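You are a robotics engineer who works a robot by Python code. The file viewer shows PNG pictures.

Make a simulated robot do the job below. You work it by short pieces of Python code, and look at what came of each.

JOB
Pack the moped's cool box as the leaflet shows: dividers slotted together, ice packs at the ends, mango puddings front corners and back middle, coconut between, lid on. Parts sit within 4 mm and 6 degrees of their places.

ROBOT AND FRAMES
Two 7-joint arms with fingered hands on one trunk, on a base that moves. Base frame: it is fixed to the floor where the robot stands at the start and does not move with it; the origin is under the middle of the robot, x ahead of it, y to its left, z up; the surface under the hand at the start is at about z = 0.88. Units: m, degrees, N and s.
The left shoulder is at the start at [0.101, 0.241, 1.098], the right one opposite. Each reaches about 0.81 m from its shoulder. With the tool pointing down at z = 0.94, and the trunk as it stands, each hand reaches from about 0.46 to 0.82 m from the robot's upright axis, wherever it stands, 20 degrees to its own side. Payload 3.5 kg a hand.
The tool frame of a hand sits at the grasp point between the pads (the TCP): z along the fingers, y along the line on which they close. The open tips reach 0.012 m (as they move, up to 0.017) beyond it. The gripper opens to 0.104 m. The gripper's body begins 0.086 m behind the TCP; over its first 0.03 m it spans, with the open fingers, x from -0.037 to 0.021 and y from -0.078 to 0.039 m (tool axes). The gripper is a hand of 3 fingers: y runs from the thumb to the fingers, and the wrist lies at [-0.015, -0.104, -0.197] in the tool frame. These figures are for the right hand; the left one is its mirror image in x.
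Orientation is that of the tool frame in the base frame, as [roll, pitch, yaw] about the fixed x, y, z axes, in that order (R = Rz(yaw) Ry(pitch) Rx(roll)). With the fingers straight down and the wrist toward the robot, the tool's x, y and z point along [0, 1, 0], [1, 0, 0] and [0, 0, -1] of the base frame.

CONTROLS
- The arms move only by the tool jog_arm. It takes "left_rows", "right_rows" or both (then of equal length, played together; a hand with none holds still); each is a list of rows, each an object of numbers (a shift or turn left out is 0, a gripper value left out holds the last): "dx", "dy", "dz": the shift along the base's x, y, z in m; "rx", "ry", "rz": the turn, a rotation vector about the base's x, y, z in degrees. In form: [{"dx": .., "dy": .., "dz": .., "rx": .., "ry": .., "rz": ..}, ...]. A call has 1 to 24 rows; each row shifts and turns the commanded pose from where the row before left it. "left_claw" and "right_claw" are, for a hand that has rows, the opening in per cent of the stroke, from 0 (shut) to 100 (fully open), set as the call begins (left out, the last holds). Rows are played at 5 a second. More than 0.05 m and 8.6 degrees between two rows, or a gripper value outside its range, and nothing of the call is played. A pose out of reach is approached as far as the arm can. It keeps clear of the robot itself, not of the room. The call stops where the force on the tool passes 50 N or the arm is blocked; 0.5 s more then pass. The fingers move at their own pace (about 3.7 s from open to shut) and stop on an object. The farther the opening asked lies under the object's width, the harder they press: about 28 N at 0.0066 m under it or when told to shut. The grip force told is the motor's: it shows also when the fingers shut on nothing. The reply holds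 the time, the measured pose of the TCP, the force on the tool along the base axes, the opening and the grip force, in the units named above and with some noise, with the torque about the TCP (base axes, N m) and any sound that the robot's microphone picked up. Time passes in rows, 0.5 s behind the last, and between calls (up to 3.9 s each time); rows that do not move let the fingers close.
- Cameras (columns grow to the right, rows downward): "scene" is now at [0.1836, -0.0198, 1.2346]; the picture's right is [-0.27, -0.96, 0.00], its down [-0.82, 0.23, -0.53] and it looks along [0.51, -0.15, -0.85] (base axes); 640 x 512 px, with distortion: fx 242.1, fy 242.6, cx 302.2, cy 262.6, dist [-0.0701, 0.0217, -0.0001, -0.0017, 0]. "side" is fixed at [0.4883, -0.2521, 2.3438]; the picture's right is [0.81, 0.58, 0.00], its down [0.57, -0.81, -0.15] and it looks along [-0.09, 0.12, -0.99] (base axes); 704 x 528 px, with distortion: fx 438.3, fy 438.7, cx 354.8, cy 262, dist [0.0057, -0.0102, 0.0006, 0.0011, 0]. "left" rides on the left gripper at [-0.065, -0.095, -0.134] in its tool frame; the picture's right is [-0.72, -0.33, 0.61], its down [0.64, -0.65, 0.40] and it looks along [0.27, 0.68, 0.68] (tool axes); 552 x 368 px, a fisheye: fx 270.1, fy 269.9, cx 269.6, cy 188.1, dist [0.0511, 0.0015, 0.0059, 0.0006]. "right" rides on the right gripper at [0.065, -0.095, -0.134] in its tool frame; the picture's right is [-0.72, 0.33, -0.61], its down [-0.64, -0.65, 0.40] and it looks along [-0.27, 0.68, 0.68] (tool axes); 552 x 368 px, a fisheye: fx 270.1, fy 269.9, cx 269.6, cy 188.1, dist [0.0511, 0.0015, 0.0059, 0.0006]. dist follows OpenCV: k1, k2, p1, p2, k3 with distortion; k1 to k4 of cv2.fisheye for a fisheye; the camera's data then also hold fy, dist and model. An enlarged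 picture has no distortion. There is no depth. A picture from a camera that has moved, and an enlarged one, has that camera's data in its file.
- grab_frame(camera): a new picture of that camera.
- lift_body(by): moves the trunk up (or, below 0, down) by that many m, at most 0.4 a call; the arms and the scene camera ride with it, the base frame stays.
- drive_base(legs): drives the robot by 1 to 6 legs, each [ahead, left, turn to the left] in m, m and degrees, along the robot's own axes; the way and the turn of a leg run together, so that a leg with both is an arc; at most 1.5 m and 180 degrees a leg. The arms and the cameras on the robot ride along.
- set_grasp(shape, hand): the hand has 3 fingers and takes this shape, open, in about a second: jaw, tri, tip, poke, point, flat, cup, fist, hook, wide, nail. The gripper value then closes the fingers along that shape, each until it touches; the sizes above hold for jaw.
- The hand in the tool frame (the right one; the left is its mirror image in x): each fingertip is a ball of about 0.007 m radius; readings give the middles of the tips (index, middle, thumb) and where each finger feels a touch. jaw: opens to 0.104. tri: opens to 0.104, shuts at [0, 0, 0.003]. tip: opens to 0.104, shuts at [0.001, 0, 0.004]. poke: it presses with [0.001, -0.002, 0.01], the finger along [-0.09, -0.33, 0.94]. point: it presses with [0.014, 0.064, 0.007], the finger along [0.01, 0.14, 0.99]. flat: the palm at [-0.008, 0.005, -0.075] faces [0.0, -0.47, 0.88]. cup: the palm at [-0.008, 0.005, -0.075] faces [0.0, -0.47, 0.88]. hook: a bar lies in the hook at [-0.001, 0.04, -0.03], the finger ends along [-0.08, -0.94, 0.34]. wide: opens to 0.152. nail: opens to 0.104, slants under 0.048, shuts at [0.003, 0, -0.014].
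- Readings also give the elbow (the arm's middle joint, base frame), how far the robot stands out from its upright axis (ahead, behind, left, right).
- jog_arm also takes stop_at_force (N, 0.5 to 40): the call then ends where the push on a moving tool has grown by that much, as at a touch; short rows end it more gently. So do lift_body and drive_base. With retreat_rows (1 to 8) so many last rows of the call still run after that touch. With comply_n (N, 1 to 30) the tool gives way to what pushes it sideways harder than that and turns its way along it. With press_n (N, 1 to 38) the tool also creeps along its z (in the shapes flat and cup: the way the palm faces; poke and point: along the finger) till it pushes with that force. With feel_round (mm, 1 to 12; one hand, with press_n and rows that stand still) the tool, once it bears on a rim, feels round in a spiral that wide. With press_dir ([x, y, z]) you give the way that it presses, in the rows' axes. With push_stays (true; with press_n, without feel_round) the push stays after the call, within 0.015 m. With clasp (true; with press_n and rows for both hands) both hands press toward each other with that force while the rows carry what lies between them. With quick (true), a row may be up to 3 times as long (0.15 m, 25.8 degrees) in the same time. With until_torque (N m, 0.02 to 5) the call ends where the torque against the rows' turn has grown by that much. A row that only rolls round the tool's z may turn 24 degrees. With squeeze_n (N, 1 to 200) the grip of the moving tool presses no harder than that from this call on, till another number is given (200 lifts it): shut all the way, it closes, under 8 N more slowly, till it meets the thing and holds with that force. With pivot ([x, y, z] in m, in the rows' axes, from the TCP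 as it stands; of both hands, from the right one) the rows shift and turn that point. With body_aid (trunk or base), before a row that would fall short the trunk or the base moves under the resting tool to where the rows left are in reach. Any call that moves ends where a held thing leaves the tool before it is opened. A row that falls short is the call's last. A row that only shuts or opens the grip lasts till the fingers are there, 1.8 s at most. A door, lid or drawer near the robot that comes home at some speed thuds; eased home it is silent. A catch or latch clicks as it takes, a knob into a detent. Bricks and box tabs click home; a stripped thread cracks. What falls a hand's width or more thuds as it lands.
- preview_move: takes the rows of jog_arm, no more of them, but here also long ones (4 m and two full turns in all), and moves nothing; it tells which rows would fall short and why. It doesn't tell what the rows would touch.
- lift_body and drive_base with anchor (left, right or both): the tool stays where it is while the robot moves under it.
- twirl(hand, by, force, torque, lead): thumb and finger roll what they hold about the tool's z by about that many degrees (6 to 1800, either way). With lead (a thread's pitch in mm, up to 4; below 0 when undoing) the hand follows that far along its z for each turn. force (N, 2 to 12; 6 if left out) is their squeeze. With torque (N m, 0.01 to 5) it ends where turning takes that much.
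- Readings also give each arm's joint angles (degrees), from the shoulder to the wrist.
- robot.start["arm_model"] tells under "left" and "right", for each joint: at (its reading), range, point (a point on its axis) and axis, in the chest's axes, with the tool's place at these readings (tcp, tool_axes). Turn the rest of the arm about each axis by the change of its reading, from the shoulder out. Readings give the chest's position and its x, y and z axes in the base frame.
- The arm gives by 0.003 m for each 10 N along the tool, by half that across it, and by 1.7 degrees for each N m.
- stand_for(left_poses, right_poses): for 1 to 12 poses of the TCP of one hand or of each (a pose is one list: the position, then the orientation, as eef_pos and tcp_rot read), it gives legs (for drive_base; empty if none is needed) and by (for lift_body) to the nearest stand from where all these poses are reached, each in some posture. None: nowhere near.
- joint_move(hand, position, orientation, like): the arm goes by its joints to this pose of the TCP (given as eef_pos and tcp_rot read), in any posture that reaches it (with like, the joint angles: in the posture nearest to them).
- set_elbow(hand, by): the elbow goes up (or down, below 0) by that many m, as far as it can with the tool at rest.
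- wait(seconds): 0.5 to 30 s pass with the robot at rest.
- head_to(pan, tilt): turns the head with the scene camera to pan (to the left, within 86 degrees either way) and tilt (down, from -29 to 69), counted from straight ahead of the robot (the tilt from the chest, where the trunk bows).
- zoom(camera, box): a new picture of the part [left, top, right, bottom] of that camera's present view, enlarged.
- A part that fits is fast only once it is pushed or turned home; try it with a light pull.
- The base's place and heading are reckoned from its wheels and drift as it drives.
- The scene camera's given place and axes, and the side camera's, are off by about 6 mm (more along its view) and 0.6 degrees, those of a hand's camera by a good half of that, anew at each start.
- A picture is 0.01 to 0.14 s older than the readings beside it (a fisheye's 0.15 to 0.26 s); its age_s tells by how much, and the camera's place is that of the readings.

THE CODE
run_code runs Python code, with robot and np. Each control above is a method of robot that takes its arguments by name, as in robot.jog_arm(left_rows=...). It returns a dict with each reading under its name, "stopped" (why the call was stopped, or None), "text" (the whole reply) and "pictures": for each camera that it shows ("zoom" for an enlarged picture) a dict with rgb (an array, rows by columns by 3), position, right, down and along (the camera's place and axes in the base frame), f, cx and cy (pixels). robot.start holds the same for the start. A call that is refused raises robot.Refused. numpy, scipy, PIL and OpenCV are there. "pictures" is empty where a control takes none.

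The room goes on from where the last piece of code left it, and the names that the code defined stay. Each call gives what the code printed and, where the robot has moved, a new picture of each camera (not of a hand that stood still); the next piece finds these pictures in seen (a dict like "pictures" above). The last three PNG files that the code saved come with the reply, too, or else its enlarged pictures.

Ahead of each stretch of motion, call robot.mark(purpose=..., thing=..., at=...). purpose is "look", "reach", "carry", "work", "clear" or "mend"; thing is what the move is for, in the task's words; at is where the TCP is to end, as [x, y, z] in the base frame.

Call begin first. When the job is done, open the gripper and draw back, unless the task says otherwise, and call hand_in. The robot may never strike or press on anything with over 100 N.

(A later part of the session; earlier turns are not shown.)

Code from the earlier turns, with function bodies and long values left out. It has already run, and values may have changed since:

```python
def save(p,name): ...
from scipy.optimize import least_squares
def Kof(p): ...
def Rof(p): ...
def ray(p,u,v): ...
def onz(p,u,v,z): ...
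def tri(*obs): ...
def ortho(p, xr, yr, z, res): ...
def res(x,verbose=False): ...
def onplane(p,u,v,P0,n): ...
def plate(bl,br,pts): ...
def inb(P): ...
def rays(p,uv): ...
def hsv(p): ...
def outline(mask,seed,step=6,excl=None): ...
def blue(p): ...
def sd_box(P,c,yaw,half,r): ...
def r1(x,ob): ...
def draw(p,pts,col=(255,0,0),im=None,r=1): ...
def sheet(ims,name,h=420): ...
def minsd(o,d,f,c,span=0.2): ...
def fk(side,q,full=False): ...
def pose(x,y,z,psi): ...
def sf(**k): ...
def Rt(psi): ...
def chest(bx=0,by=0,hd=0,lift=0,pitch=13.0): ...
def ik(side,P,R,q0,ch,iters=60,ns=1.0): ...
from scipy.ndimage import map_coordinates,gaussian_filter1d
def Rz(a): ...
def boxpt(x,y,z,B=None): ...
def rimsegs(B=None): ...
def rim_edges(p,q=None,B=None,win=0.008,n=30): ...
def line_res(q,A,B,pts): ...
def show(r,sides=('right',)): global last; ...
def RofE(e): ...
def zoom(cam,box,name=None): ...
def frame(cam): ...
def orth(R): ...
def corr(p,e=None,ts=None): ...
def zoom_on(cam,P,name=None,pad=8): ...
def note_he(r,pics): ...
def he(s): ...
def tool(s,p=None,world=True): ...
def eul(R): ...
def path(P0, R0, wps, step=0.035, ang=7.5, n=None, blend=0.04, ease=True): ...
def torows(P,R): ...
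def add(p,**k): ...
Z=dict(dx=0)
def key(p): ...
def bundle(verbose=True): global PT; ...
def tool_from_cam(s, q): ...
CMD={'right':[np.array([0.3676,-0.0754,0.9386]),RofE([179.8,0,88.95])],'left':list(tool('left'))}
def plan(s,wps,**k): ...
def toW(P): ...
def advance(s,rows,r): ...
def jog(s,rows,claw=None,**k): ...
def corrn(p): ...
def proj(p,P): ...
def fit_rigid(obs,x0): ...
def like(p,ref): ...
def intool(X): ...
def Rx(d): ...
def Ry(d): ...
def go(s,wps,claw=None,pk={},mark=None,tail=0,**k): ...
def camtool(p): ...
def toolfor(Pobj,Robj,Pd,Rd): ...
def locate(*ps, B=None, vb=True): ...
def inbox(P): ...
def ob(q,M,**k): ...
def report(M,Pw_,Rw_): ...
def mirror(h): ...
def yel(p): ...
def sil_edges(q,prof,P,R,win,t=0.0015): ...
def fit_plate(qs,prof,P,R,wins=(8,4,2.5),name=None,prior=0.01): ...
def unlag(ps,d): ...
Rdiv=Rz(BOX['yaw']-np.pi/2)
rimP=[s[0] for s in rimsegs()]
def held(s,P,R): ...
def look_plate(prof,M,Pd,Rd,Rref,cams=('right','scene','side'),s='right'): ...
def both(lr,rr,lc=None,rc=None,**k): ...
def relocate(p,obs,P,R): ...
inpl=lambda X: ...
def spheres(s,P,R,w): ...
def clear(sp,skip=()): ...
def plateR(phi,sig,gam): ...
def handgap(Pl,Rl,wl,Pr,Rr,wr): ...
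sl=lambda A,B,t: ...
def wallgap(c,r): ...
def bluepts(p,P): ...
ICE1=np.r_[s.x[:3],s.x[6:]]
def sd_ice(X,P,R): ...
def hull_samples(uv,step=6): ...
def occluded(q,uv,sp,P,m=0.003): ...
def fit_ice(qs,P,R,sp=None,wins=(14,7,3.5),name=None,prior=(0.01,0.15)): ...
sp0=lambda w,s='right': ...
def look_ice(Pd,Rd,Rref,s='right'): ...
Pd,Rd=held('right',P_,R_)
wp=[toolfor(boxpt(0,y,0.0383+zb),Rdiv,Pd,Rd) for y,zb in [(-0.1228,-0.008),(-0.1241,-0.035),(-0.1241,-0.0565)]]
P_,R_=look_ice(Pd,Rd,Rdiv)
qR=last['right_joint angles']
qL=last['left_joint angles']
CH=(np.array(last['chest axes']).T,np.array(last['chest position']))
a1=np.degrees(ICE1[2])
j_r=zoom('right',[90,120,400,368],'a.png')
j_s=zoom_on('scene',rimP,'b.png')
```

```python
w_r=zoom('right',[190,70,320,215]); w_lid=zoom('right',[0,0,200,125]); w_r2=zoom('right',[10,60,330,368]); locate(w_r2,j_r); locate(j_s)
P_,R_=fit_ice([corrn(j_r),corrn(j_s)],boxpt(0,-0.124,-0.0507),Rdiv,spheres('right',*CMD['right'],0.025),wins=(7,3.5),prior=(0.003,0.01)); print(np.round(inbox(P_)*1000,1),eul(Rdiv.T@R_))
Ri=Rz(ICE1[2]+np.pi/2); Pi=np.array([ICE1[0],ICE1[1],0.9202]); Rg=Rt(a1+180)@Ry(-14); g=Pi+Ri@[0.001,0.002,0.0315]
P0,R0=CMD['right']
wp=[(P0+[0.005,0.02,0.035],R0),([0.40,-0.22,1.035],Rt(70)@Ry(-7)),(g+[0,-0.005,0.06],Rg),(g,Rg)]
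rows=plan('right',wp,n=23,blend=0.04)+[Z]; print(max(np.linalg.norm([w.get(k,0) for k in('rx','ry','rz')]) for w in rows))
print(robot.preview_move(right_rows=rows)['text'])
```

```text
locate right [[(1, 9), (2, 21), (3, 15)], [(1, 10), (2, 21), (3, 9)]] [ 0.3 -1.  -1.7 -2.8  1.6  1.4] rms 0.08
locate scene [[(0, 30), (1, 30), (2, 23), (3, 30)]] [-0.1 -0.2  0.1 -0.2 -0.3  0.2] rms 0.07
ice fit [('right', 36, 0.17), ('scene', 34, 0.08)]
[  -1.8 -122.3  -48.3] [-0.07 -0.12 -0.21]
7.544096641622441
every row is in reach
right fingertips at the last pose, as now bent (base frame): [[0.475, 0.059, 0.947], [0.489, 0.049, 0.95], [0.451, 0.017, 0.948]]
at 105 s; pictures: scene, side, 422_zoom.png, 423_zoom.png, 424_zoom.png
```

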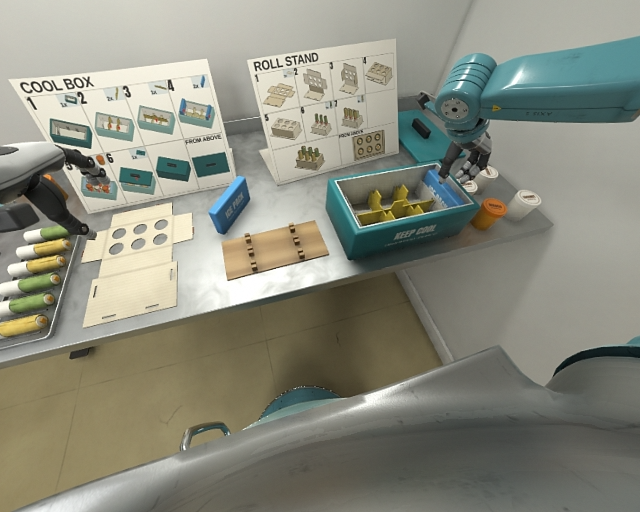

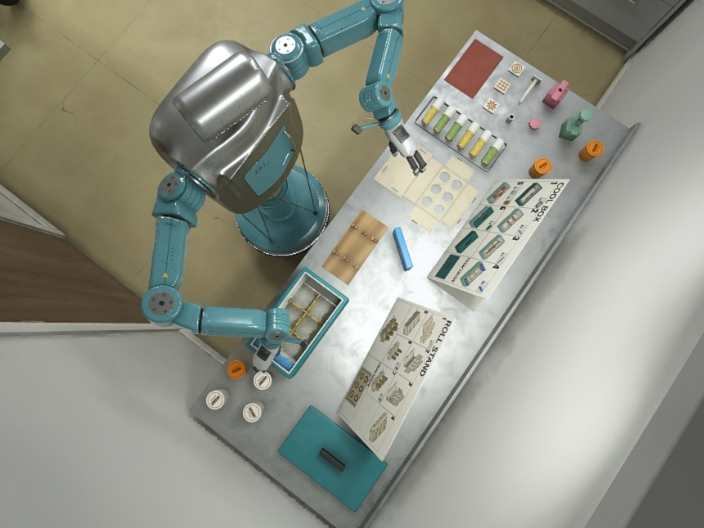

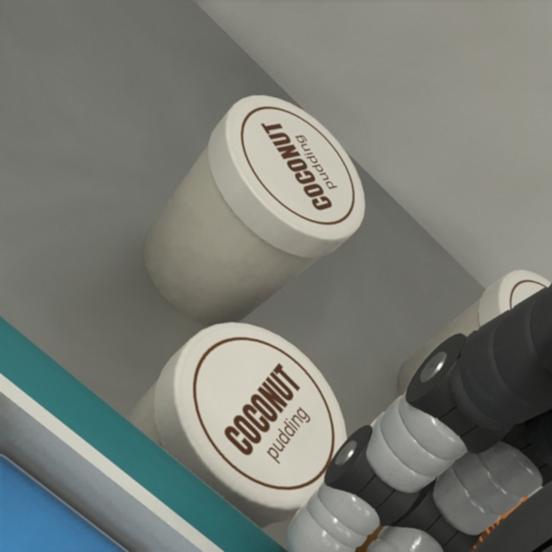

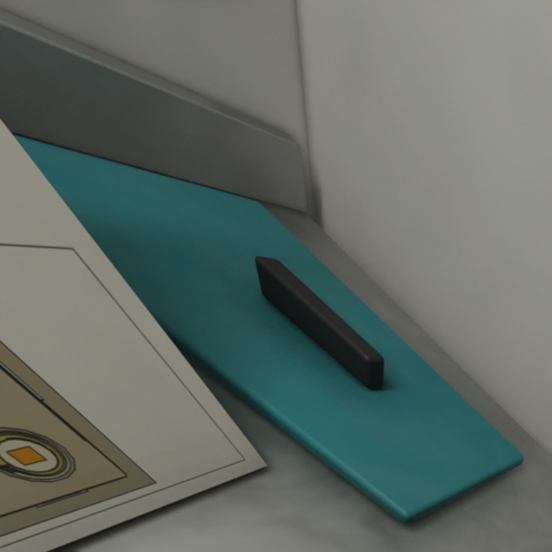

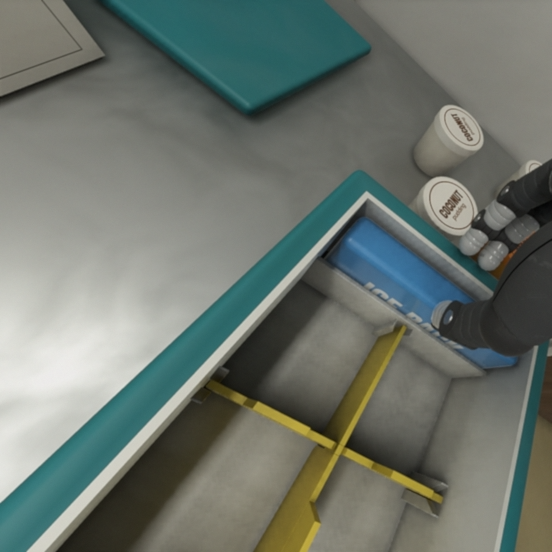

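```python
robot.mark(purpose='reach',thing='ice pack',at=list(g))
r=jog('right',rows,claw=38)
j_r=zoom('right',[90,120,400,368]); Pd,Rd=fit_ice([camtool(j_r)],*held('right',Pi,Ri),sp0(0.027),name='a.png',prior=(0.003,0.01)); t=-Rd.T@Pd; print('tcp in ice',t,eul(Rd.T))
x_d=zoom_on('side',rimP); locate(x_d); x_d2=zoom('side',[195,325,325,425],'b.png')
P_,R_=fit_ice([corrn(x_d2),corrn(j_s)],boxpt(0,-0.124,-0.0507),Rdiv,None,wins=(7,3.5),prior=(0.003,0.01)); print(np.round(inbox(P_)*1000,1),eul(Rdiv.T@R_))
```

```text
t 110.0 stopped: None
  right [0.4654, 0.037, 0.9499] [-179.7, 13.7, 142.3] F [-0.1, 0.1, 0.6] T [0.02, 0.01, 0.02] w 0.0398 gf 0.1
   q [98.6, 4.6, -109.7, 64.6, -102.7, 39.0, -165.2] elbow [0.2096, -0.239, 1.2211] tips [[0.006, 0.0255, 0.0032], [-0.0112, 0.0272, 0.0032], [0.0001, -0.0283, 0.0027]]
   right joints allow a turn about the tool's z of [90.0, 0.0]
   cmd [0.4649 0.0374 0.9517] [180.    14.   142.15] meas [0.4652 0.037  0.9499] [-179.9    13.75  142.27] diff mm [ 0.2 -0.4 -1.8]
ice fit [('right', 50, 0.09)]
tcp in ice [0.0004 0.0007 0.0309] [179.99  13.96  89.98]
locate side [[(0, 30), (1, 30), (2, 30), (3, 30)]] [ 0.  -0.   0.  -0.   0.1  0.2] rms 0.05
ice fit [('side', 47, 0.18), ('scene', 37, 0.18)]
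[  -1.4 -123.6  -48.4] [-0.13 -2.56 -0.11]
at 110 s; pictures: scene, right, side, a.png, b.png
```

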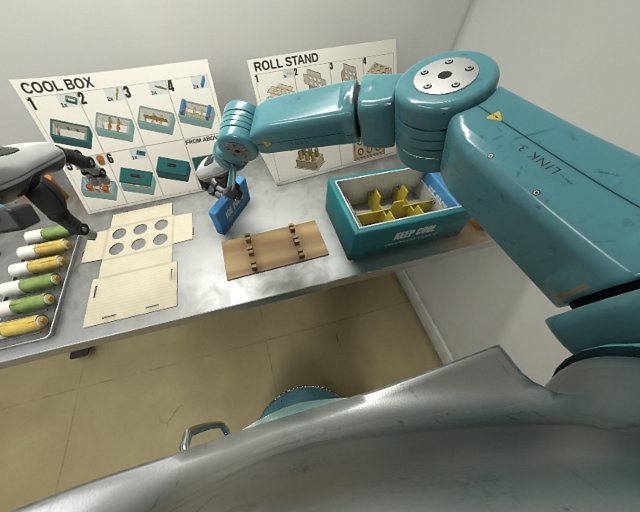

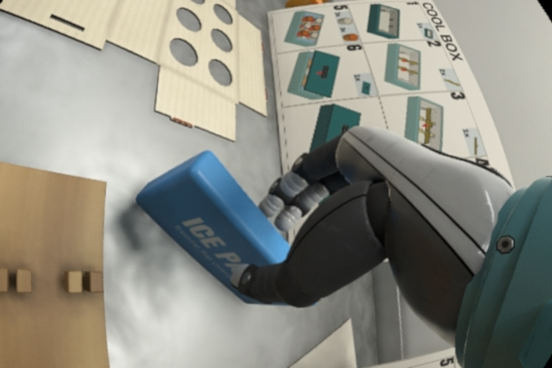

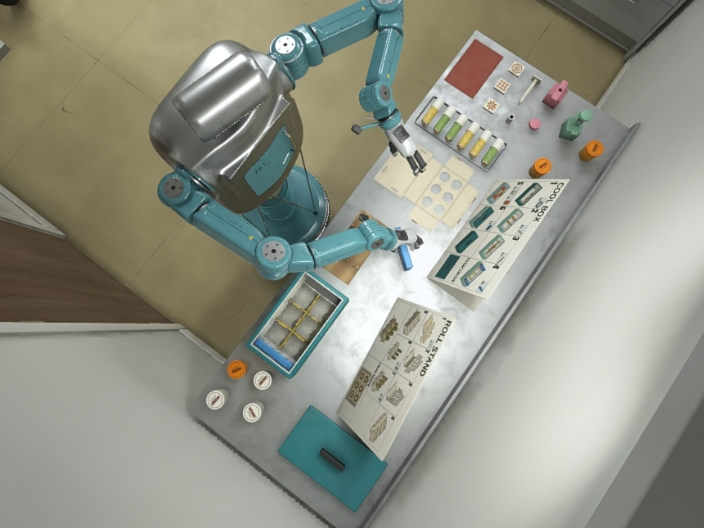

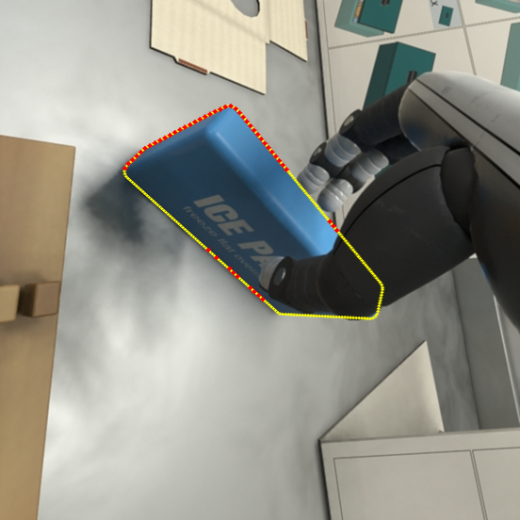

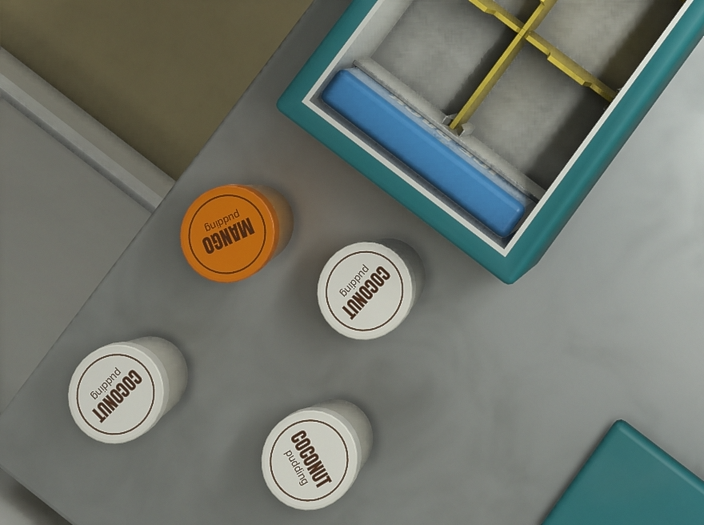

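```python
r=jog('right',[Z]*6,claw=0,squeeze_n=12)
assert all(t is not None for t in last['right_touch'])
j_r=zoom('right',[90,120,400,368]); Pd,Rd=fit_ice([camtool(j_r)],Pd,Rd,sp0(0.018),prior=(0.003,0.02)); t=-Rd.T@Pd; print('tcp in ice',t,eul(Rd.T))
Ph,Rh=toolfor(boxpt(0,0.122,0.0383+0.008),Rdiv,Pd,Rd); print(Ph,eul(Rh))
P0,R0=CMD['right']; wp=[(P0+[-0.002,-0.002,0.03],R0),([0.41,-0.08,1.075],sl(R0,Rh,0.45)),([Ph[0],Ph[1],1.078],Rh),(Ph,Rh)]
PP,RR=path(P0,R0,wp,n=23,blend=0.03); pl=np.array([(a,s,-0.0383) for a in(-0.011,0.011) for s in np.linspace(-0.069,0.069,20)])@Rd.T+Pd
print([wallgap(pl@r_.as_matrix().T+p,0)[0] for p,r_ in zip(PP,RR)])
r=go('right',wp,pk=dict(n=23,blend=0.03),tail=1,mark=('carry','ice pack'))
P_,R_=look_ice(Pd,Rd,Rdiv)
```

```text
t 112.7 stopped: None
  right [0.4653, 0.0369, 0.9498] [-179.7, 13.7, 142.3] F [-0.3, 0.9, 0.5] T [-0.05, 0.03, 0.0] w 0.0185 gf 12.4
   q [98.6, 4.6, -109.8, 64.6, -102.8, 39.0, -165.1] elbow [0.2096, -0.239, 1.2211] tips [[0.0064, 0.0151, 0.0035], [-0.011, 0.0153, 0.0039], [-0.0001, -0.0178, 0.0028]]
   left_mean force [-0.07, -0.04, -0.13]
   right_mean force [0.14, 0.18, 0.09]
   right_touch [[0.0052, 0.0092, 0.0043], [-0.0112, 0.0106, 0.0041], [-0.0002, -0.0122, 0.0028]]
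   right joints allow a turn about the tool's z of [90.0, 0.0]
   cmd [0.4649 0.0374 0.9517] [180.    14.   142.15] meas [0.465  0.0369 0.9498] [-179.88   13.77  142.27] diff mm [ 0.1 -0.5 -1.9]
ice fit [('right', 50, 0.09)]
tcp in ice [0.0006 0.0008 0.0313] [-179.83   14.05   89.77]
[ 0.3344 -0.229   1.0603] [-179.83   14.05   -0.87]
[0.2083, 0.2069, 0.1932, 0.1719, 0.1513, 0.1318, 0.1135, 0.097, 0.0831, 0.0716, 0.0603, 0.051, 0.0408, 0.0326, 0.0268, 0.0241, 0.024, 0.0243, 0.0246, 0.0248, 0.0251, 0.0254, 0.0212, 0.0085]
t 118.0 stopped: None
  right [0.3353, -0.2287, 1.0598] [-180.0, 13.9, -0.8] F [0.8, 0.2, -2.3] T [-0.01, 0.01, 0.0] w 0.0183 gf 12.4
   q [121.2, 19.2, -122.3, 81.5, -75.6, 108.9, -42.8] elbow [0.1818, -0.3175, 1.3268] tips [[0.0064, 0.0151, 0.0035], [-0.011, 0.0153, 0.0039], [-0.0001, -0.0178, 0.0028]]
   right_touch [[0.0064, 0.0096, 0.0039], [-0.0107, 0.0101, 0.0048], [-0.0003, -0.0132, 0.0029]]
   right joints allow a turn about the tool's z of [40.0, -120.0]
   cmd [ 0.3344 -0.229   1.0603] [-179.83   14.05   -0.87] meas [ 0.3352 -0.228   1.0601] [179.99  13.92  -0.72] diff mm [ 0.8  1.  -0.2]
locate right [[(0, 30), (3, 30)], [(0, 30), (2, 7), (3, 25)]] [ 0.1 -0.7  0.2 -3.4  2.9  2.6] rms 0.09
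locate scene [[(0, 30), (1, 30), (2, 30), (3, 19)]] [-0.1 -0.4  0.1 -0.4 -0.2  0.4] rms 0.07
locate side [[(0, 11), (1, 26), (2, 30), (3, 30)]] [ 0.  -0.  -0.1 -0.   0.1  0.3] rms 0.04
ice fit [('right', 84, 0.68), ('scene', 118, 0.53), ('side', 45, 0.64)]
centre [  1.5 122.8  47. ] [ 1.69 -0.65 -0.03]
  bottom end [ 71.6 122.4  10.7]
  bottom end [-66.3 122.4   6.7]
at 118 s; pictures: scene, right, side, a.png
```

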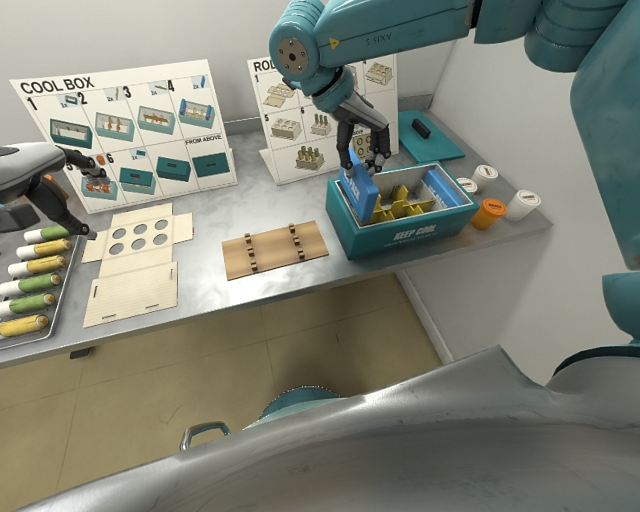

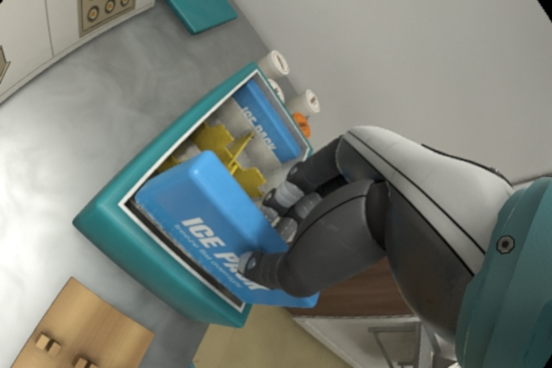

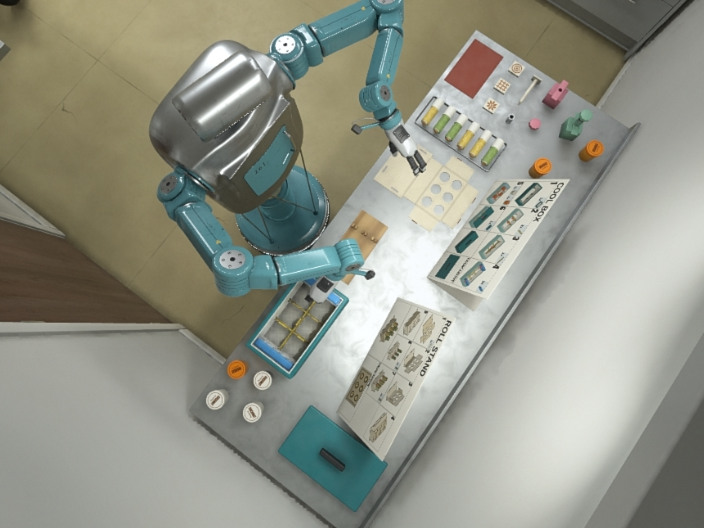

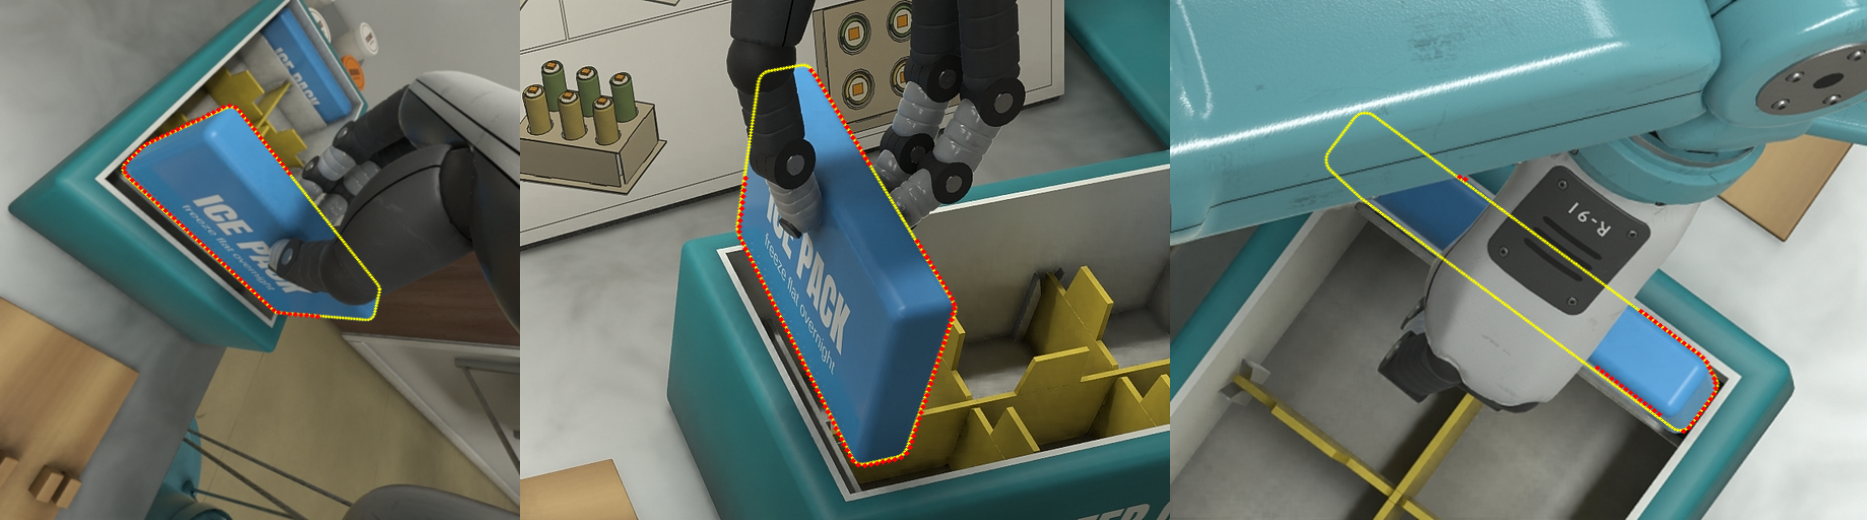

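```python
Pd,Rd=held('right',P_,R_); Rv=sl(Rdiv,R_,0.25)
w0=toolfor(boxpt(-0.0006,0.1226,0.0383+0.004),Rv,Pd,Rd)
wp=[toolfor(boxpt(-0.0006,y,0.0383+zb),Rv,Pd,Rd) for y,zb in [(0.123,-0.008),(0.1242,-0.035),(0.1242,-0.0565)]]
rows=plan('right',[w0],n=2)+torows(*path(*w0,wp,n=13,blend=0))+[Z,Z]
assert robot.preview_move(right_rows=rows)['text'].startswith('every')
robot.mark(purpose='carry',thing='ice pack',at=list(wp[-1][0]))
r=jog('right',rows,stop_at_force=3)
P_,R_=look_ice(Pd,Rd,Rdiv)
```

```text
t 121.5 stopped: None
  right [0.3324, -0.2274, 0.9943] [-179.6, 15.2, -0.7] F [-0.2, 0.1, -3.0] T [0.03, 0.0, 0.0] w 0.0186 gf 11.9
   q [113.9, 18.5, -123.9, 80.8, -78.7, 103.8, -40.9] elbow [0.1951, -0.3128, 1.2907] tips [[0.0064, 0.0151, 0.0035], [-0.0099, 0.0148, 0.0035], [-0.0001, -0.0178, 0.0028]]
   left_mean force [-0.05, -0.13, 0.18]
   right_mean force [0.48, -0.4, -2.12]
   right_touch [[0.0063, 0.0103, 0.0048], [-0.0095, 0.0097, 0.0026], [0.0008, -0.0128, 0.0031]]
   right joints allow a turn about the tool's z of [50.0, -120.0]
   cmd [ 0.3329 -0.2279  0.9951] [-179.33   15.32   -0.73] meas [ 0.3336 -0.2274  0.9951] [-179.6    15.23   -0.67] diff mm [ 0.6  0.5 -0. ]
locate right [[(0, 23), (3, 30)], [(0, 23), (3, 14)]] [ 0.5  0.5  0.2 -1.8  1.8  0.7] rms 0.08
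locate scene [[(0, 4), (1, 30), (2, 30), (3, 21)]] [ 0.1 -0.3  0.3  0.  -0.3  0.5] rms 0.77
locate side [[(0, 7), (1, 23), (2, 30), (3, 30)]] [ 0.  -0.  -0.1 -0.   0.1  0.3] rms 0.04
ice fit [('right', 19, 0.89), ('scene', 40, 0.25), ('side', 42, 0.31)]
centre [ -2.7 124.  -16.5] [-1.47  0.15  0.56]
  bottom end [ 65.3 124.8 -56.5]
  bottom end [-72.7 123.4 -53. ]
at 122 s; pictures: scene, right, side, a.png
```

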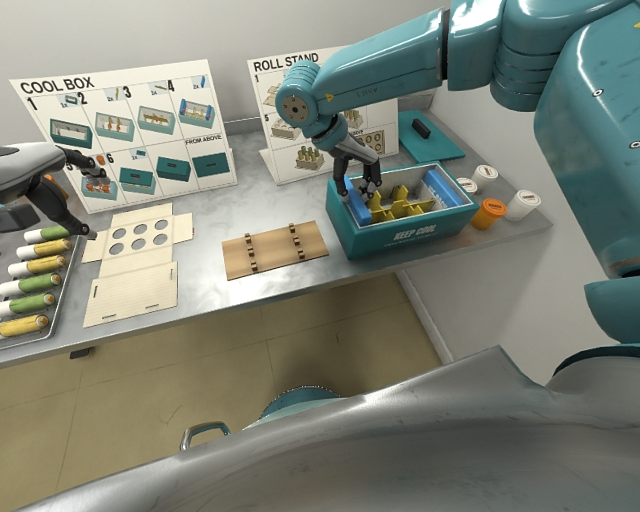

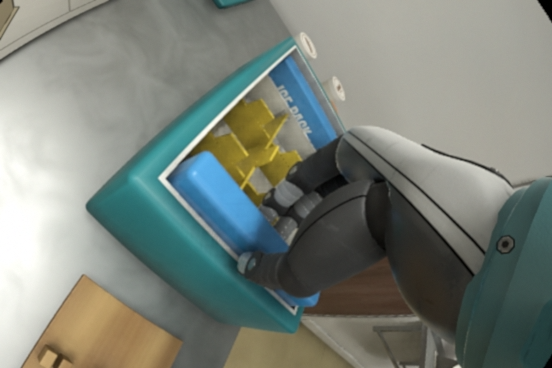

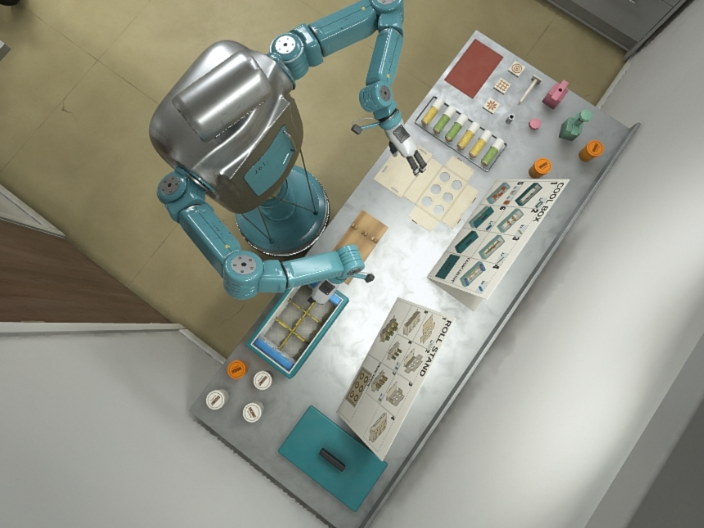

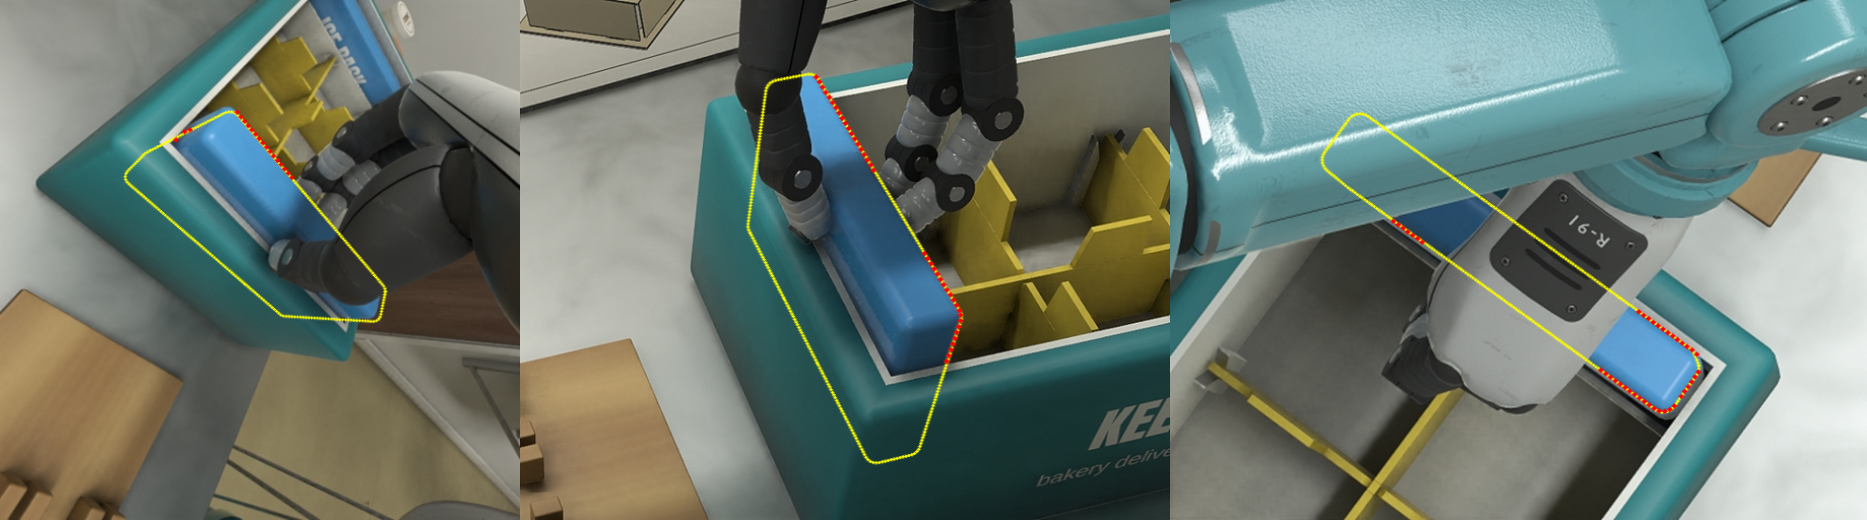

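```python
r=jog('right',[dict(dx=0.0015)])
robot.mark(purpose='clear',thing='ice pack',at=list(CMD['right'][0]))
r=jog('right',[Z,Z],claw=36)
j_s=zoom_on('scene',rimP,'b.png'); locate(j_s); y_s=zoom('scene',[448,152,552,236])
def ring_pts(q,C,r=0.0225,win=0.0035,n=60,R=np.eye(3)):
    G=q['rgb'].astype(float)[...,0]; H,W=G.shape; pts=[]
    for a in np.linspace(0,2*np.pi,n,endpoint=False):
        rr=np.linspace(r-win-0.001,r+win+0.001,60); uv=proj(q,C+rr[:,None]*(R@[np.cos(a),np.sin(a),0]))
        if uv.min()<1 or uv[:,0].max()>W-2 or uv[:,1].max()>H-2: continue
        y=gaussian_filter1d(map_coordinates(G,[uv[:,1],uv[:,0]],order=1),1.5); k=max(int(0.0013/(rr[1]-rr[0])),3); i=np.arange(k,60-k); sc=np.minimum(y[i-k],y[i+k])-y[i]; j=i[sc.argmax()]
        if sc.max()>0.13*y[j-k] and abs(y[j-k]-y[j+k])<0.2*y[j-k]: pts.append(uv[j])
    return np.array(pts)
def fit_ring(qs,C,r=0.0225,fix_r=False,fix_z=False,wins=(0.004,0.002),name=None):
    x=np.r_[C,r]
    for w in wins:
        ed=[(q,ring_pts(q,x[:3],x[3],w)) for q in qs]; ed=[(q,p) for q,p in ed if len(p)>5]
        def rs(y):
            out=[]
            for q,p in ed:
                o,d=rays(q,p); X=o+d*((y[2]-o[2])/d[:,2])[:,None]; out.append((np.linalg.norm(X[:,:2]-y[:2],axis=1)-y[3])/0.0003)
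            return np.r_[np.concatenate(out),(y[3]-r)/(1e-5 if fix_r else 0.01),(y[2]-C[2])/(1e-5 if fix_z else 0.01)]
        free=[0,1]+([] if fix_z else [2])+([] if fix_r else [3])
        def put(v): y=x.copy(); y[free]=v; return y
        s=least_squares(lambda v:rs(put(v)),x[free],loss='soft_l1',x_scale=0.001); x=put(s.x)
    if name: sheet([draw(q,p,r=2) for q,p in ed],name)
    print('ring',x,[(q['cam'],len(p)) for q,p in ed],'med %.2f'%np.median(np.abs(s.fun))); return x
qd,qs,qr=corrn(x_d2),corrn(y_s),corrn(w_r); PUD={}
for n,(u,v),qq in [('m1',(227,235),[qd,qs]),('c1',(365,291),[qd,qr]),('c2',(115,394),[qd,qs]),('c3',(308,459),[qd,qs,qr])]:
    PUD[n]=fit_ring(qq,onz(qd,u,v,0.947))
C=PUD['c3'][:3]
def axdist(q,u,v,C):
    o,d=ray(q,u,v); t=((C-o)[:2]@d[:2])/(d[:2]@d[:2]); X=o+t*d; return round(float(np.linalg.norm((X-C)[:2])),4),round(float(X[2]),4)
print([axdist(qr,u,v,C) for u,v in [(226,112),(210,141),(207,150),(150,233),(356,230),(326,253),(316,259),(243,321)]])
```

```text
t 122.0 stopped: None
  right [0.3334, -0.2295, 0.9937] [-179.6, 15.1, -0.8] F [-0.1, 0.0, -2.2] T [0.0, -0.03, -0.04] w 0.0186 gf 12.0
   q [113.8, 18.5, -123.9, 80.4, -78.8, 103.8, -41.1] elbow [0.194, -0.3152, 1.2925] tips [[0.0064, 0.0151, 0.0035], [-0.0099, 0.0148, 0.0035], [-0.0001, -0.0178, 0.0028]]
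   right_touch [[0.0061, 0.01, 0.0043], [-0.0096, 0.0099, 0.0037], [-0.0002, -0.0136, 0.0036]]
   right joints allow a turn about the tool's z of [50.0, -120.0]
   cmd [ 0.3344 -0.2279  0.9951] [-179.33   15.32   -0.73] meas [ 0.3344 -0.2282  0.9946] [-179.62   15.12   -0.67] diff mm [-0.  -0.4 -0.5]
t 123.6 stopped: None
  right [0.3338, -0.2278, 0.9946] [-179.6, 15.1, -0.6] F [-0.2, 0.0, 0.1] T [-0.01, -0.02, -0.01] w 0.0357 gf 0.0
   q [113.7, 18.3, -123.9, 80.2, -78.8, 103.9, -41.2] elbow [0.1945, -0.3142, 1.2901] tips [[0.0062, 0.0261, 0.0036], [-0.0105, 0.0256, 0.0044], [0.0002, -0.0258, 0.003]]
   left_mean force [-0.04, 0.18, 0.03]
   right_mean force [-0.03, 0.02, -0.59]
   right joints allow a turn about the tool's z of [50.0, -120.0]
   cmd [ 0.3344 -0.2279  0.9951] [-179.33   15.32   -0.73] meas [ 0.3343 -0.2269  0.9949] [-179.6    15.17   -0.71] diff mm [-0.1  1.  -0.2]
locate scene [[(0, 16), (1, 30), (2, 30), (3, 24)]] [-0.2 -0.4  0.2 -0.2 -0.2  0.5] rms 0.07
ring [ 0.2611 -0.5814  0.9468  0.0225] [('side', 60), ('scene', 60)] med 0.17
ring [ 0.347  -0.56    0.9468  0.0225] [('side', 60), ('right', 58)] med 0.16
ring [ 0.2639 -0.6918  0.9468  0.0225] [('side', 60), ('scene', 60)] med 0.18
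ring [ 0.3789 -0.6555  0.9468  0.0225] [('side', 60), ('scene', 60), ('right', 60)] med 0.20
[(0.0284, 0.9427), (0.0265, 0.9298), (0.0254, 0.9261), (0.0223, 0.88), (0.0281, 0.9469), (0.027, 0.9313), (0.0262, 0.9263), (0.0247, 0.8809)]
at 124 s; pictures: scene, right, side, b.png
```

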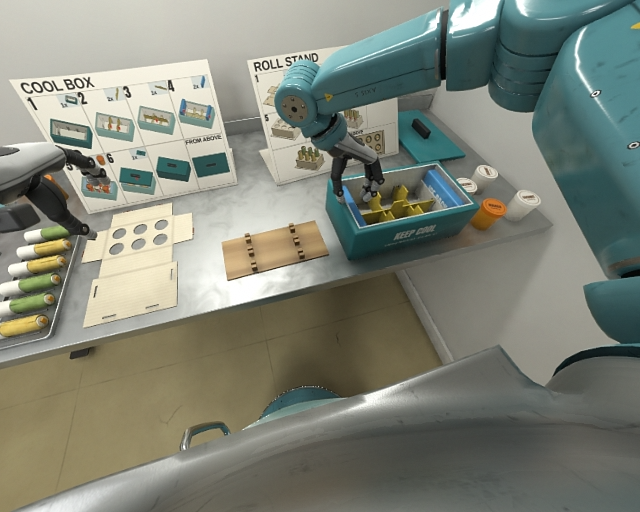

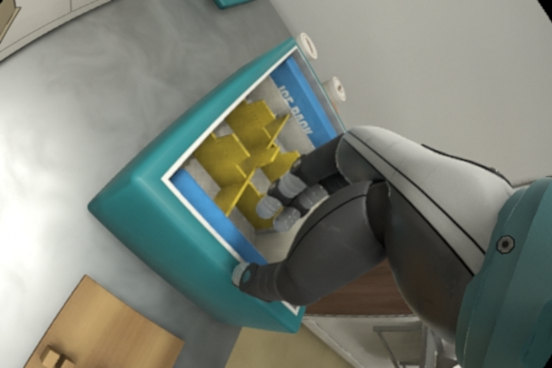

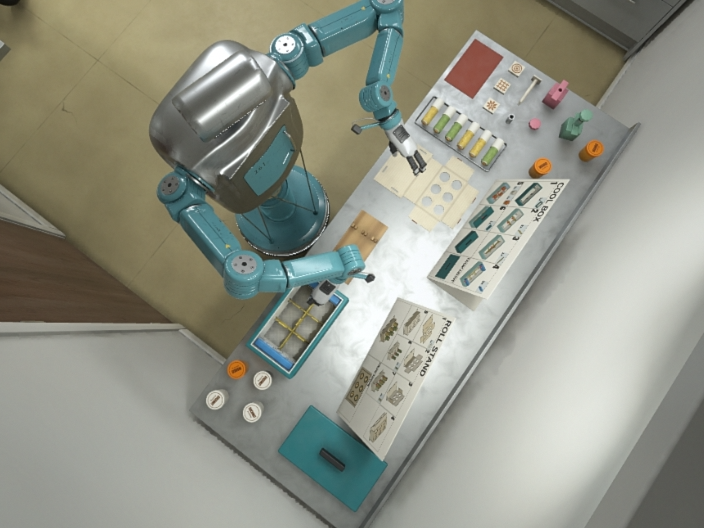

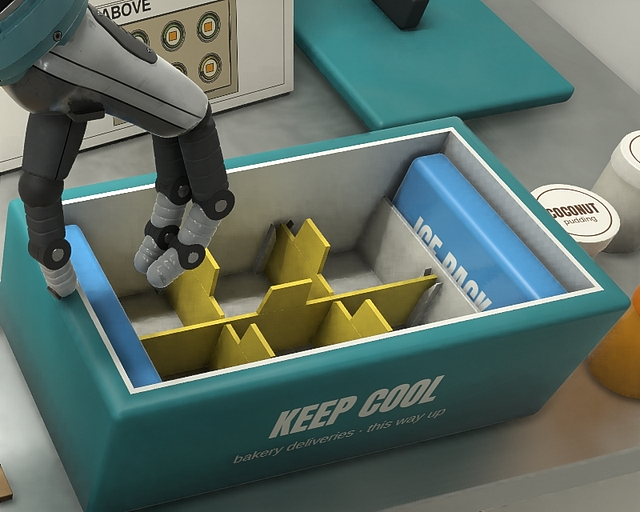

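```python
fr_s=zoom('scene',[318,135,402,202],'a.png'); fl_s=zoom('scene',[0,135,140,247],'b.png'); fr_r=zoom('right',[210,120,380,320]); fl_l=zoom('left',[170,120,350,345])
sheet([fr_r['rgb'],fl_l['rgb']],'c.png',552)
```

```text
at 124 s; pictures: a.png, b.png, c.png
```

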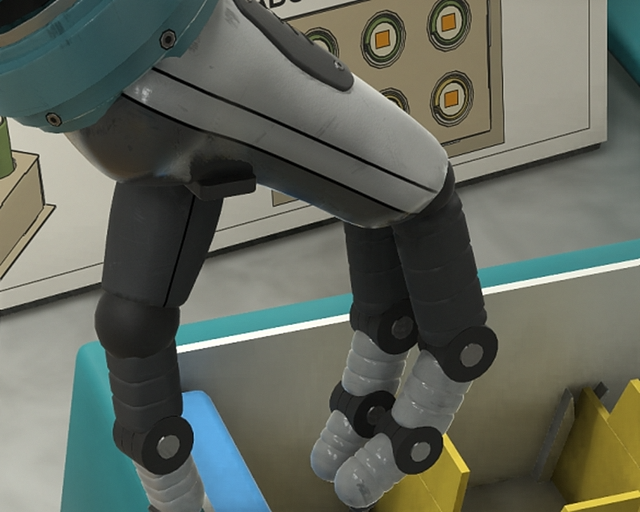

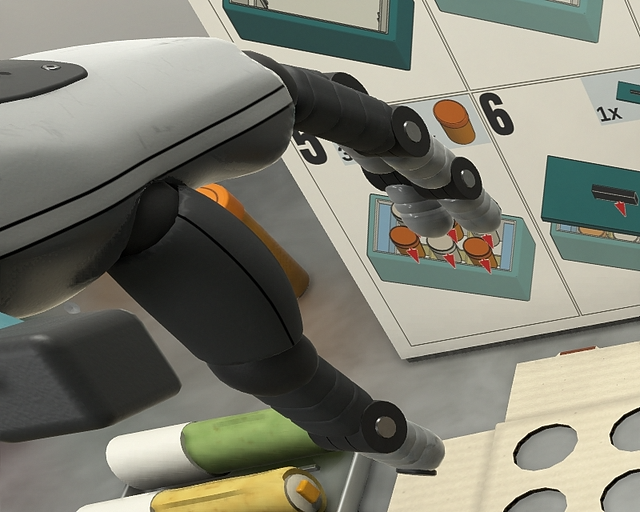

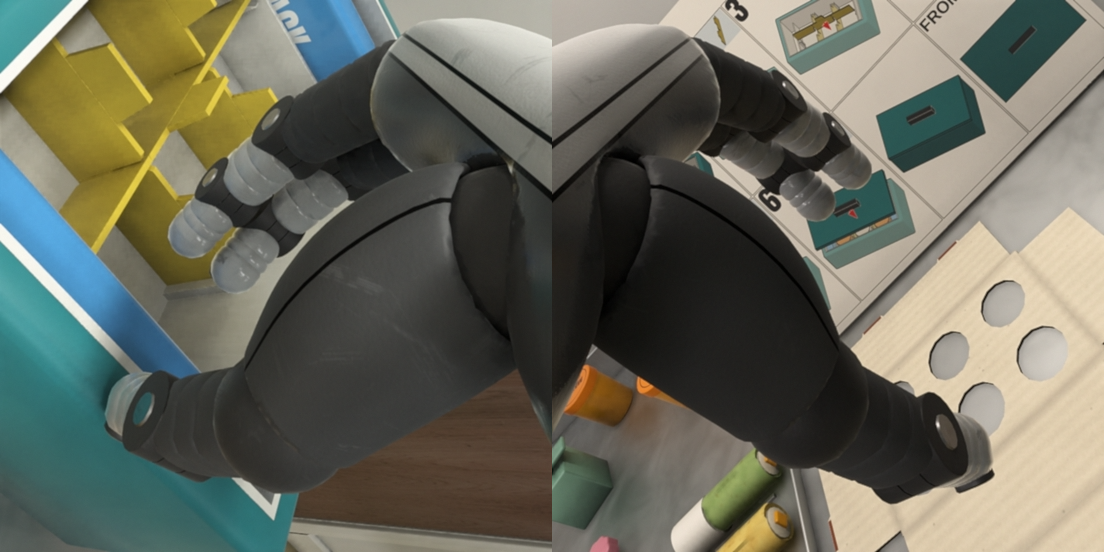

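```python
def in_tool_cam(q,s):
    P,R=CMD[s]; t=dict(q); t['position']=R.T@(q['position']-P); t['right'],t['down'],t['along']=(R.T@Rof(q)).T; return t
a=in_tool_cam(corrn(fl_s),'left'); b=camtool(fl_l)
for nm,(u1,v1),(u2,v2) in [('PIP',(414,131),(789-552,88)),('DIP',(468,179),(835-552,128)),('tip',(481,214),(851-552,168)),('mtip',(433,220),(814-552,199)),('IP',(386,427),(946-552,428)),('ttip',(423,450),(962-552,443)),('tMCP',(268,345),(805-552,400))]:
    X,rs=tri((a,u1,v1),(b,u2,v2)); print('L',nm,np.round(X*1000,1),rs)
a=in_tool_cam(corrn(fr_s),'right'); b=camtool(fr_r)
for nm,(u1,v1),(u2,v2) in [('iPIPc',(381,331),(288,135)),('iDIPc',(357,410),(226,190)),('tip',(333,459),(194,234)),('mtip',(360,484),(236,268)),('IPc',(148,441),(172,428)),('tMCP',(137,318),(280,427)),('mDIPc',(405,445),(272,222))]:
    X,rs=tri((a,u1,v1),(b,u2,v2)); print('R',nm,np.round(X*1000,1),rs)
ex_=[1,0,0]
print('mPIP pin',[np.round(onplane(a,472,355,[x,0,0],ex_)*1000,1) for x in (-0.022,-0.025)],'mDIP pin',[np.round(onplane(a,420,451,[x,0,0],ex_)*1000,1) for x in (-0.019,-0.022)])
print('iPIP pin',np.round(onplane(b,270,119,[0.0163,0,0],ex_)*1000,1),'iDIP',np.round(onplane(b,209,178,[0.0143,0,0],ex_)*1000,1),'IP',np.round(onplane(b,144,408,[0.0085,0,0],ex_)*1000,1))
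print('mm/px',np.linalg.norm(a['position'])/a['f']*1000*np.dot(-a['position']/np.linalg.norm(a['position']),a['along']))
```

```text
L PIP [-18.7  48.1 -37.5] [0.0005, 0.0005]
L DIP [-16.4  49.2 -12.6] [0.0003, 0.0003]
L tip [-8.2 47.7  4.5] [0.0005, 0.0005]
L mtip [ 9.5 47.5  4.5] [0.0002, 0.0002]
L IP [-14.1 -51.8 -23.3] [0.0001, 0.0001]
L ttip [ -4.8 -48.    1.3] [0.0, 0.0]
L tMCP [ -9.9 -45.4 -58.5] [0.0026, 0.0026]
R iPIPc [ 10.7  38.1 -32.9] [0.0013, 0.0013]
R iDIPc [ 9.4 32.6 -9.8] [0.0006, 0.0006]
R tip [ 6.6 24.9  3.4] [0.0002, 0.0002]
R mtip [-10.   25.6   3.5] [0.0001, 0.0001]
R IPc [  0.9 -35.8 -16.5] [0.0004, 0.0004]
R tMCP [  1.6 -41.  -51.9] [0.0007, 0.0007]
R mDIPc [-9.7 38.8 -6.6] [0.0006, 0.0006]
mPIP pin [array([-22. ,  47.4, -36.6]), array([-25. ,  45.6, -38.2])] mDIP pin [array([-19. ,  37.9,  -8.8]), array([-22. ,  36.1, -10.6])]
iPIP pin [ 16.3  41.1 -32. ] iDIP [14.3 35.  -7.3] IP [  8.5 -35.7 -16.9]
mm/px 0.29084021668000676
at 124 s; pictures: none, as the robot has not moved
```

```python
def digits(s,w):
    I=lambda *v:np.interp(w,[0.018,0.026,0.046,0.059],v)/1000
    ch=[[(0,-w-0.001,0.003,.0082),(0,-I(29.3,35.7,49.5,57),-I(17,17,20,20),.0098),(0,-I(38,41,45,48),-I(50,52,55,55),.012),(0,-0.038,-0.08,.018)],
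        [(0.006,w,0.0037,.0075),(0.008,I(25.7,33.5,49.5,60),-I(10,9,12.5,13),.0092),(0.009,I(31.3,39,48.5,54),-I(35.7,33,37,38),.0105),(0.01,0.025,-0.075,.012)],
        [(-0.011,w,0.0037,.0075),(-0.011,I(30.5,38,55,65),-I(8,8,11,12),.0092),(-0.012,I(40,47,60,64),-I(36,36,39,40),.0105),(-0.015,0.03,-0.08,.012)]]
    S=np.concatenate([np.linspace(c[i],c[i+1],6) for c in np.array(ch) for i in range(3)])
    if s=='left': S[:,0]*=-1
    return S[:,:3],S[:,3]
FLOOR=-0.0882; PH=0.0648; PTOP=FLOOR+PH
CELL=dict(FL=(-0.0365,0.073),FM=(-0.0365,0),FR=(-0.0365,-0.073),BL=(0.0365,0.073),BM=(0.0365,0),BR=(0.0365,-0.073))
def sdb(L,c,h,r=0.0003):
    q=np.abs(L-c)-(np.array(h)-r); return np.linalg.norm(np.maximum(q,0),axis=-1)+np.minimum(q.max(-1),0)-r
def sd_inside(L,others):
    A=np.c_[np.abs(L[:,:2]),L[:,2]]; d=[sdb(A,[0.079,0,-0.05],[0.0075,0.151,0.05]),sdb(A,[0,0.1435,-0.05],[0.0865,0.0075,0.05]),sdb(A,[0,0.124,-0.0497],[0.069,0.0115,0.0385],0.0045),sdb(A,[0,0.0365,-0.0685],[0.07,0.0018,0.02]),sdb(A,[0,0,-0.0685],[0.0018,0.107,0.02])]
    for hw,top in ((0.0135,-0.0285),(0.015,-0.036),(0.0165,-0.043)):
        d+=[sdb(A,[0.0365,0.0365,top-0.01],[hw,0.0018,0.01]),sdb(A,[0,0,top-0.01],[0.0018,hw,0.01])]
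    for k in others:
        q=np.c_[np.linalg.norm(L[:,:2]-CELL[k],axis=1)-0.0285,L[:,2]-PTOP]; d.append(np.linalg.norm(np.maximum(q,0),axis=1)+np.minimum(q.max(1),0))
    return np.min(d,0)
def grasp_off(s,R,dmin=0.004):
    # TCP relative to the centre of the pudding's top, for three tips on the lid band
    m=-1 if s=='left' else 1; T=np.array([(0.006*m,0.0335,0.0037),(-0.011*m,0.0335,0.0037),(0,-0.0345,0.003)])@R.T
    A=2*(T[1:,:2]-T[0,:2]); c=np.linalg.solve(A,(T[1:,:2]**2).sum(1)-(T[0,:2]**2).sum()); return np.r_[-c,-dmin-T[:,2].max()],np.ptp(T[:,2])
def cell_clear(s,cell,R,drop,others,w=0.0365,dmin=0.004,sh=(0,0)):
    off,sp=grasp_off(s,R,dmin); c,r=digits(s,w); L=c@R.T+off+[CELL[cell][0]+sh[0],CELL[cell][1]+sh[1],PTOP+drop]; return (sd_inside(L,others)-r).min()
def min_drop(s,cell,R,others,need=0.0005):
    for d in np.arange(0,0.026,0.002):
        if cell_clear(s,cell,R,d,others)>need: return d
    return 0.03
for cell in ('FR','FL','BM','FM','BL','BR'):
    others=[] if cell in('FR','FL','BM') else ['FR','FL','BM']; o=[]
    for psi in range(-180,180,8):
        if min(abs((psi%180)-90),abs(psi%180),180-psi%180)<20: continue
        best=min((round(min_drop('right',cell,Rt(psi)@Rx(t)@Ry(l),others)*1000),abs(t)+abs(l)/3,t,l) for t in (-4,0,4) for l in (-14,0,14) if grasp_off('right',Rt(psi)@Rx(t)@Ry(l))[1]<0.008)
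        if best[0]<=14: o.append((psi,best[0],best[2],best[3]))
    print(cell,o)
```

```text
FR [(148, 14, 0, 0)]
FL [(44, 10, 4, -14)]
BM [(-156, 8, 0, 0), (-148, 8, 0, 0), (-140, 6, 0, -14), (-132, 14, 4, -14), (-36, 8, 0, 14), (-28, 8, 0, 0), (-20, 8, 0, 0), (20, 8, 0, 0), (156, 12, 0, -14)]
FM [(-156, 12, 0, 14), (-20, 8, 0, 0), (20, 10, 0, 0), (28, 8, 0, 0), (36, 8, 0, 0), (44, 4, 0, -14), (148, 8, 0, 0), (156, 8, 0, 0)]
BL [(-36, 12, 0, 14)]
BR [(-140, 12, 0, 0), (-132, 12, 4, -14)]
at 124 s; pictures: none, as the robot has not moved
```

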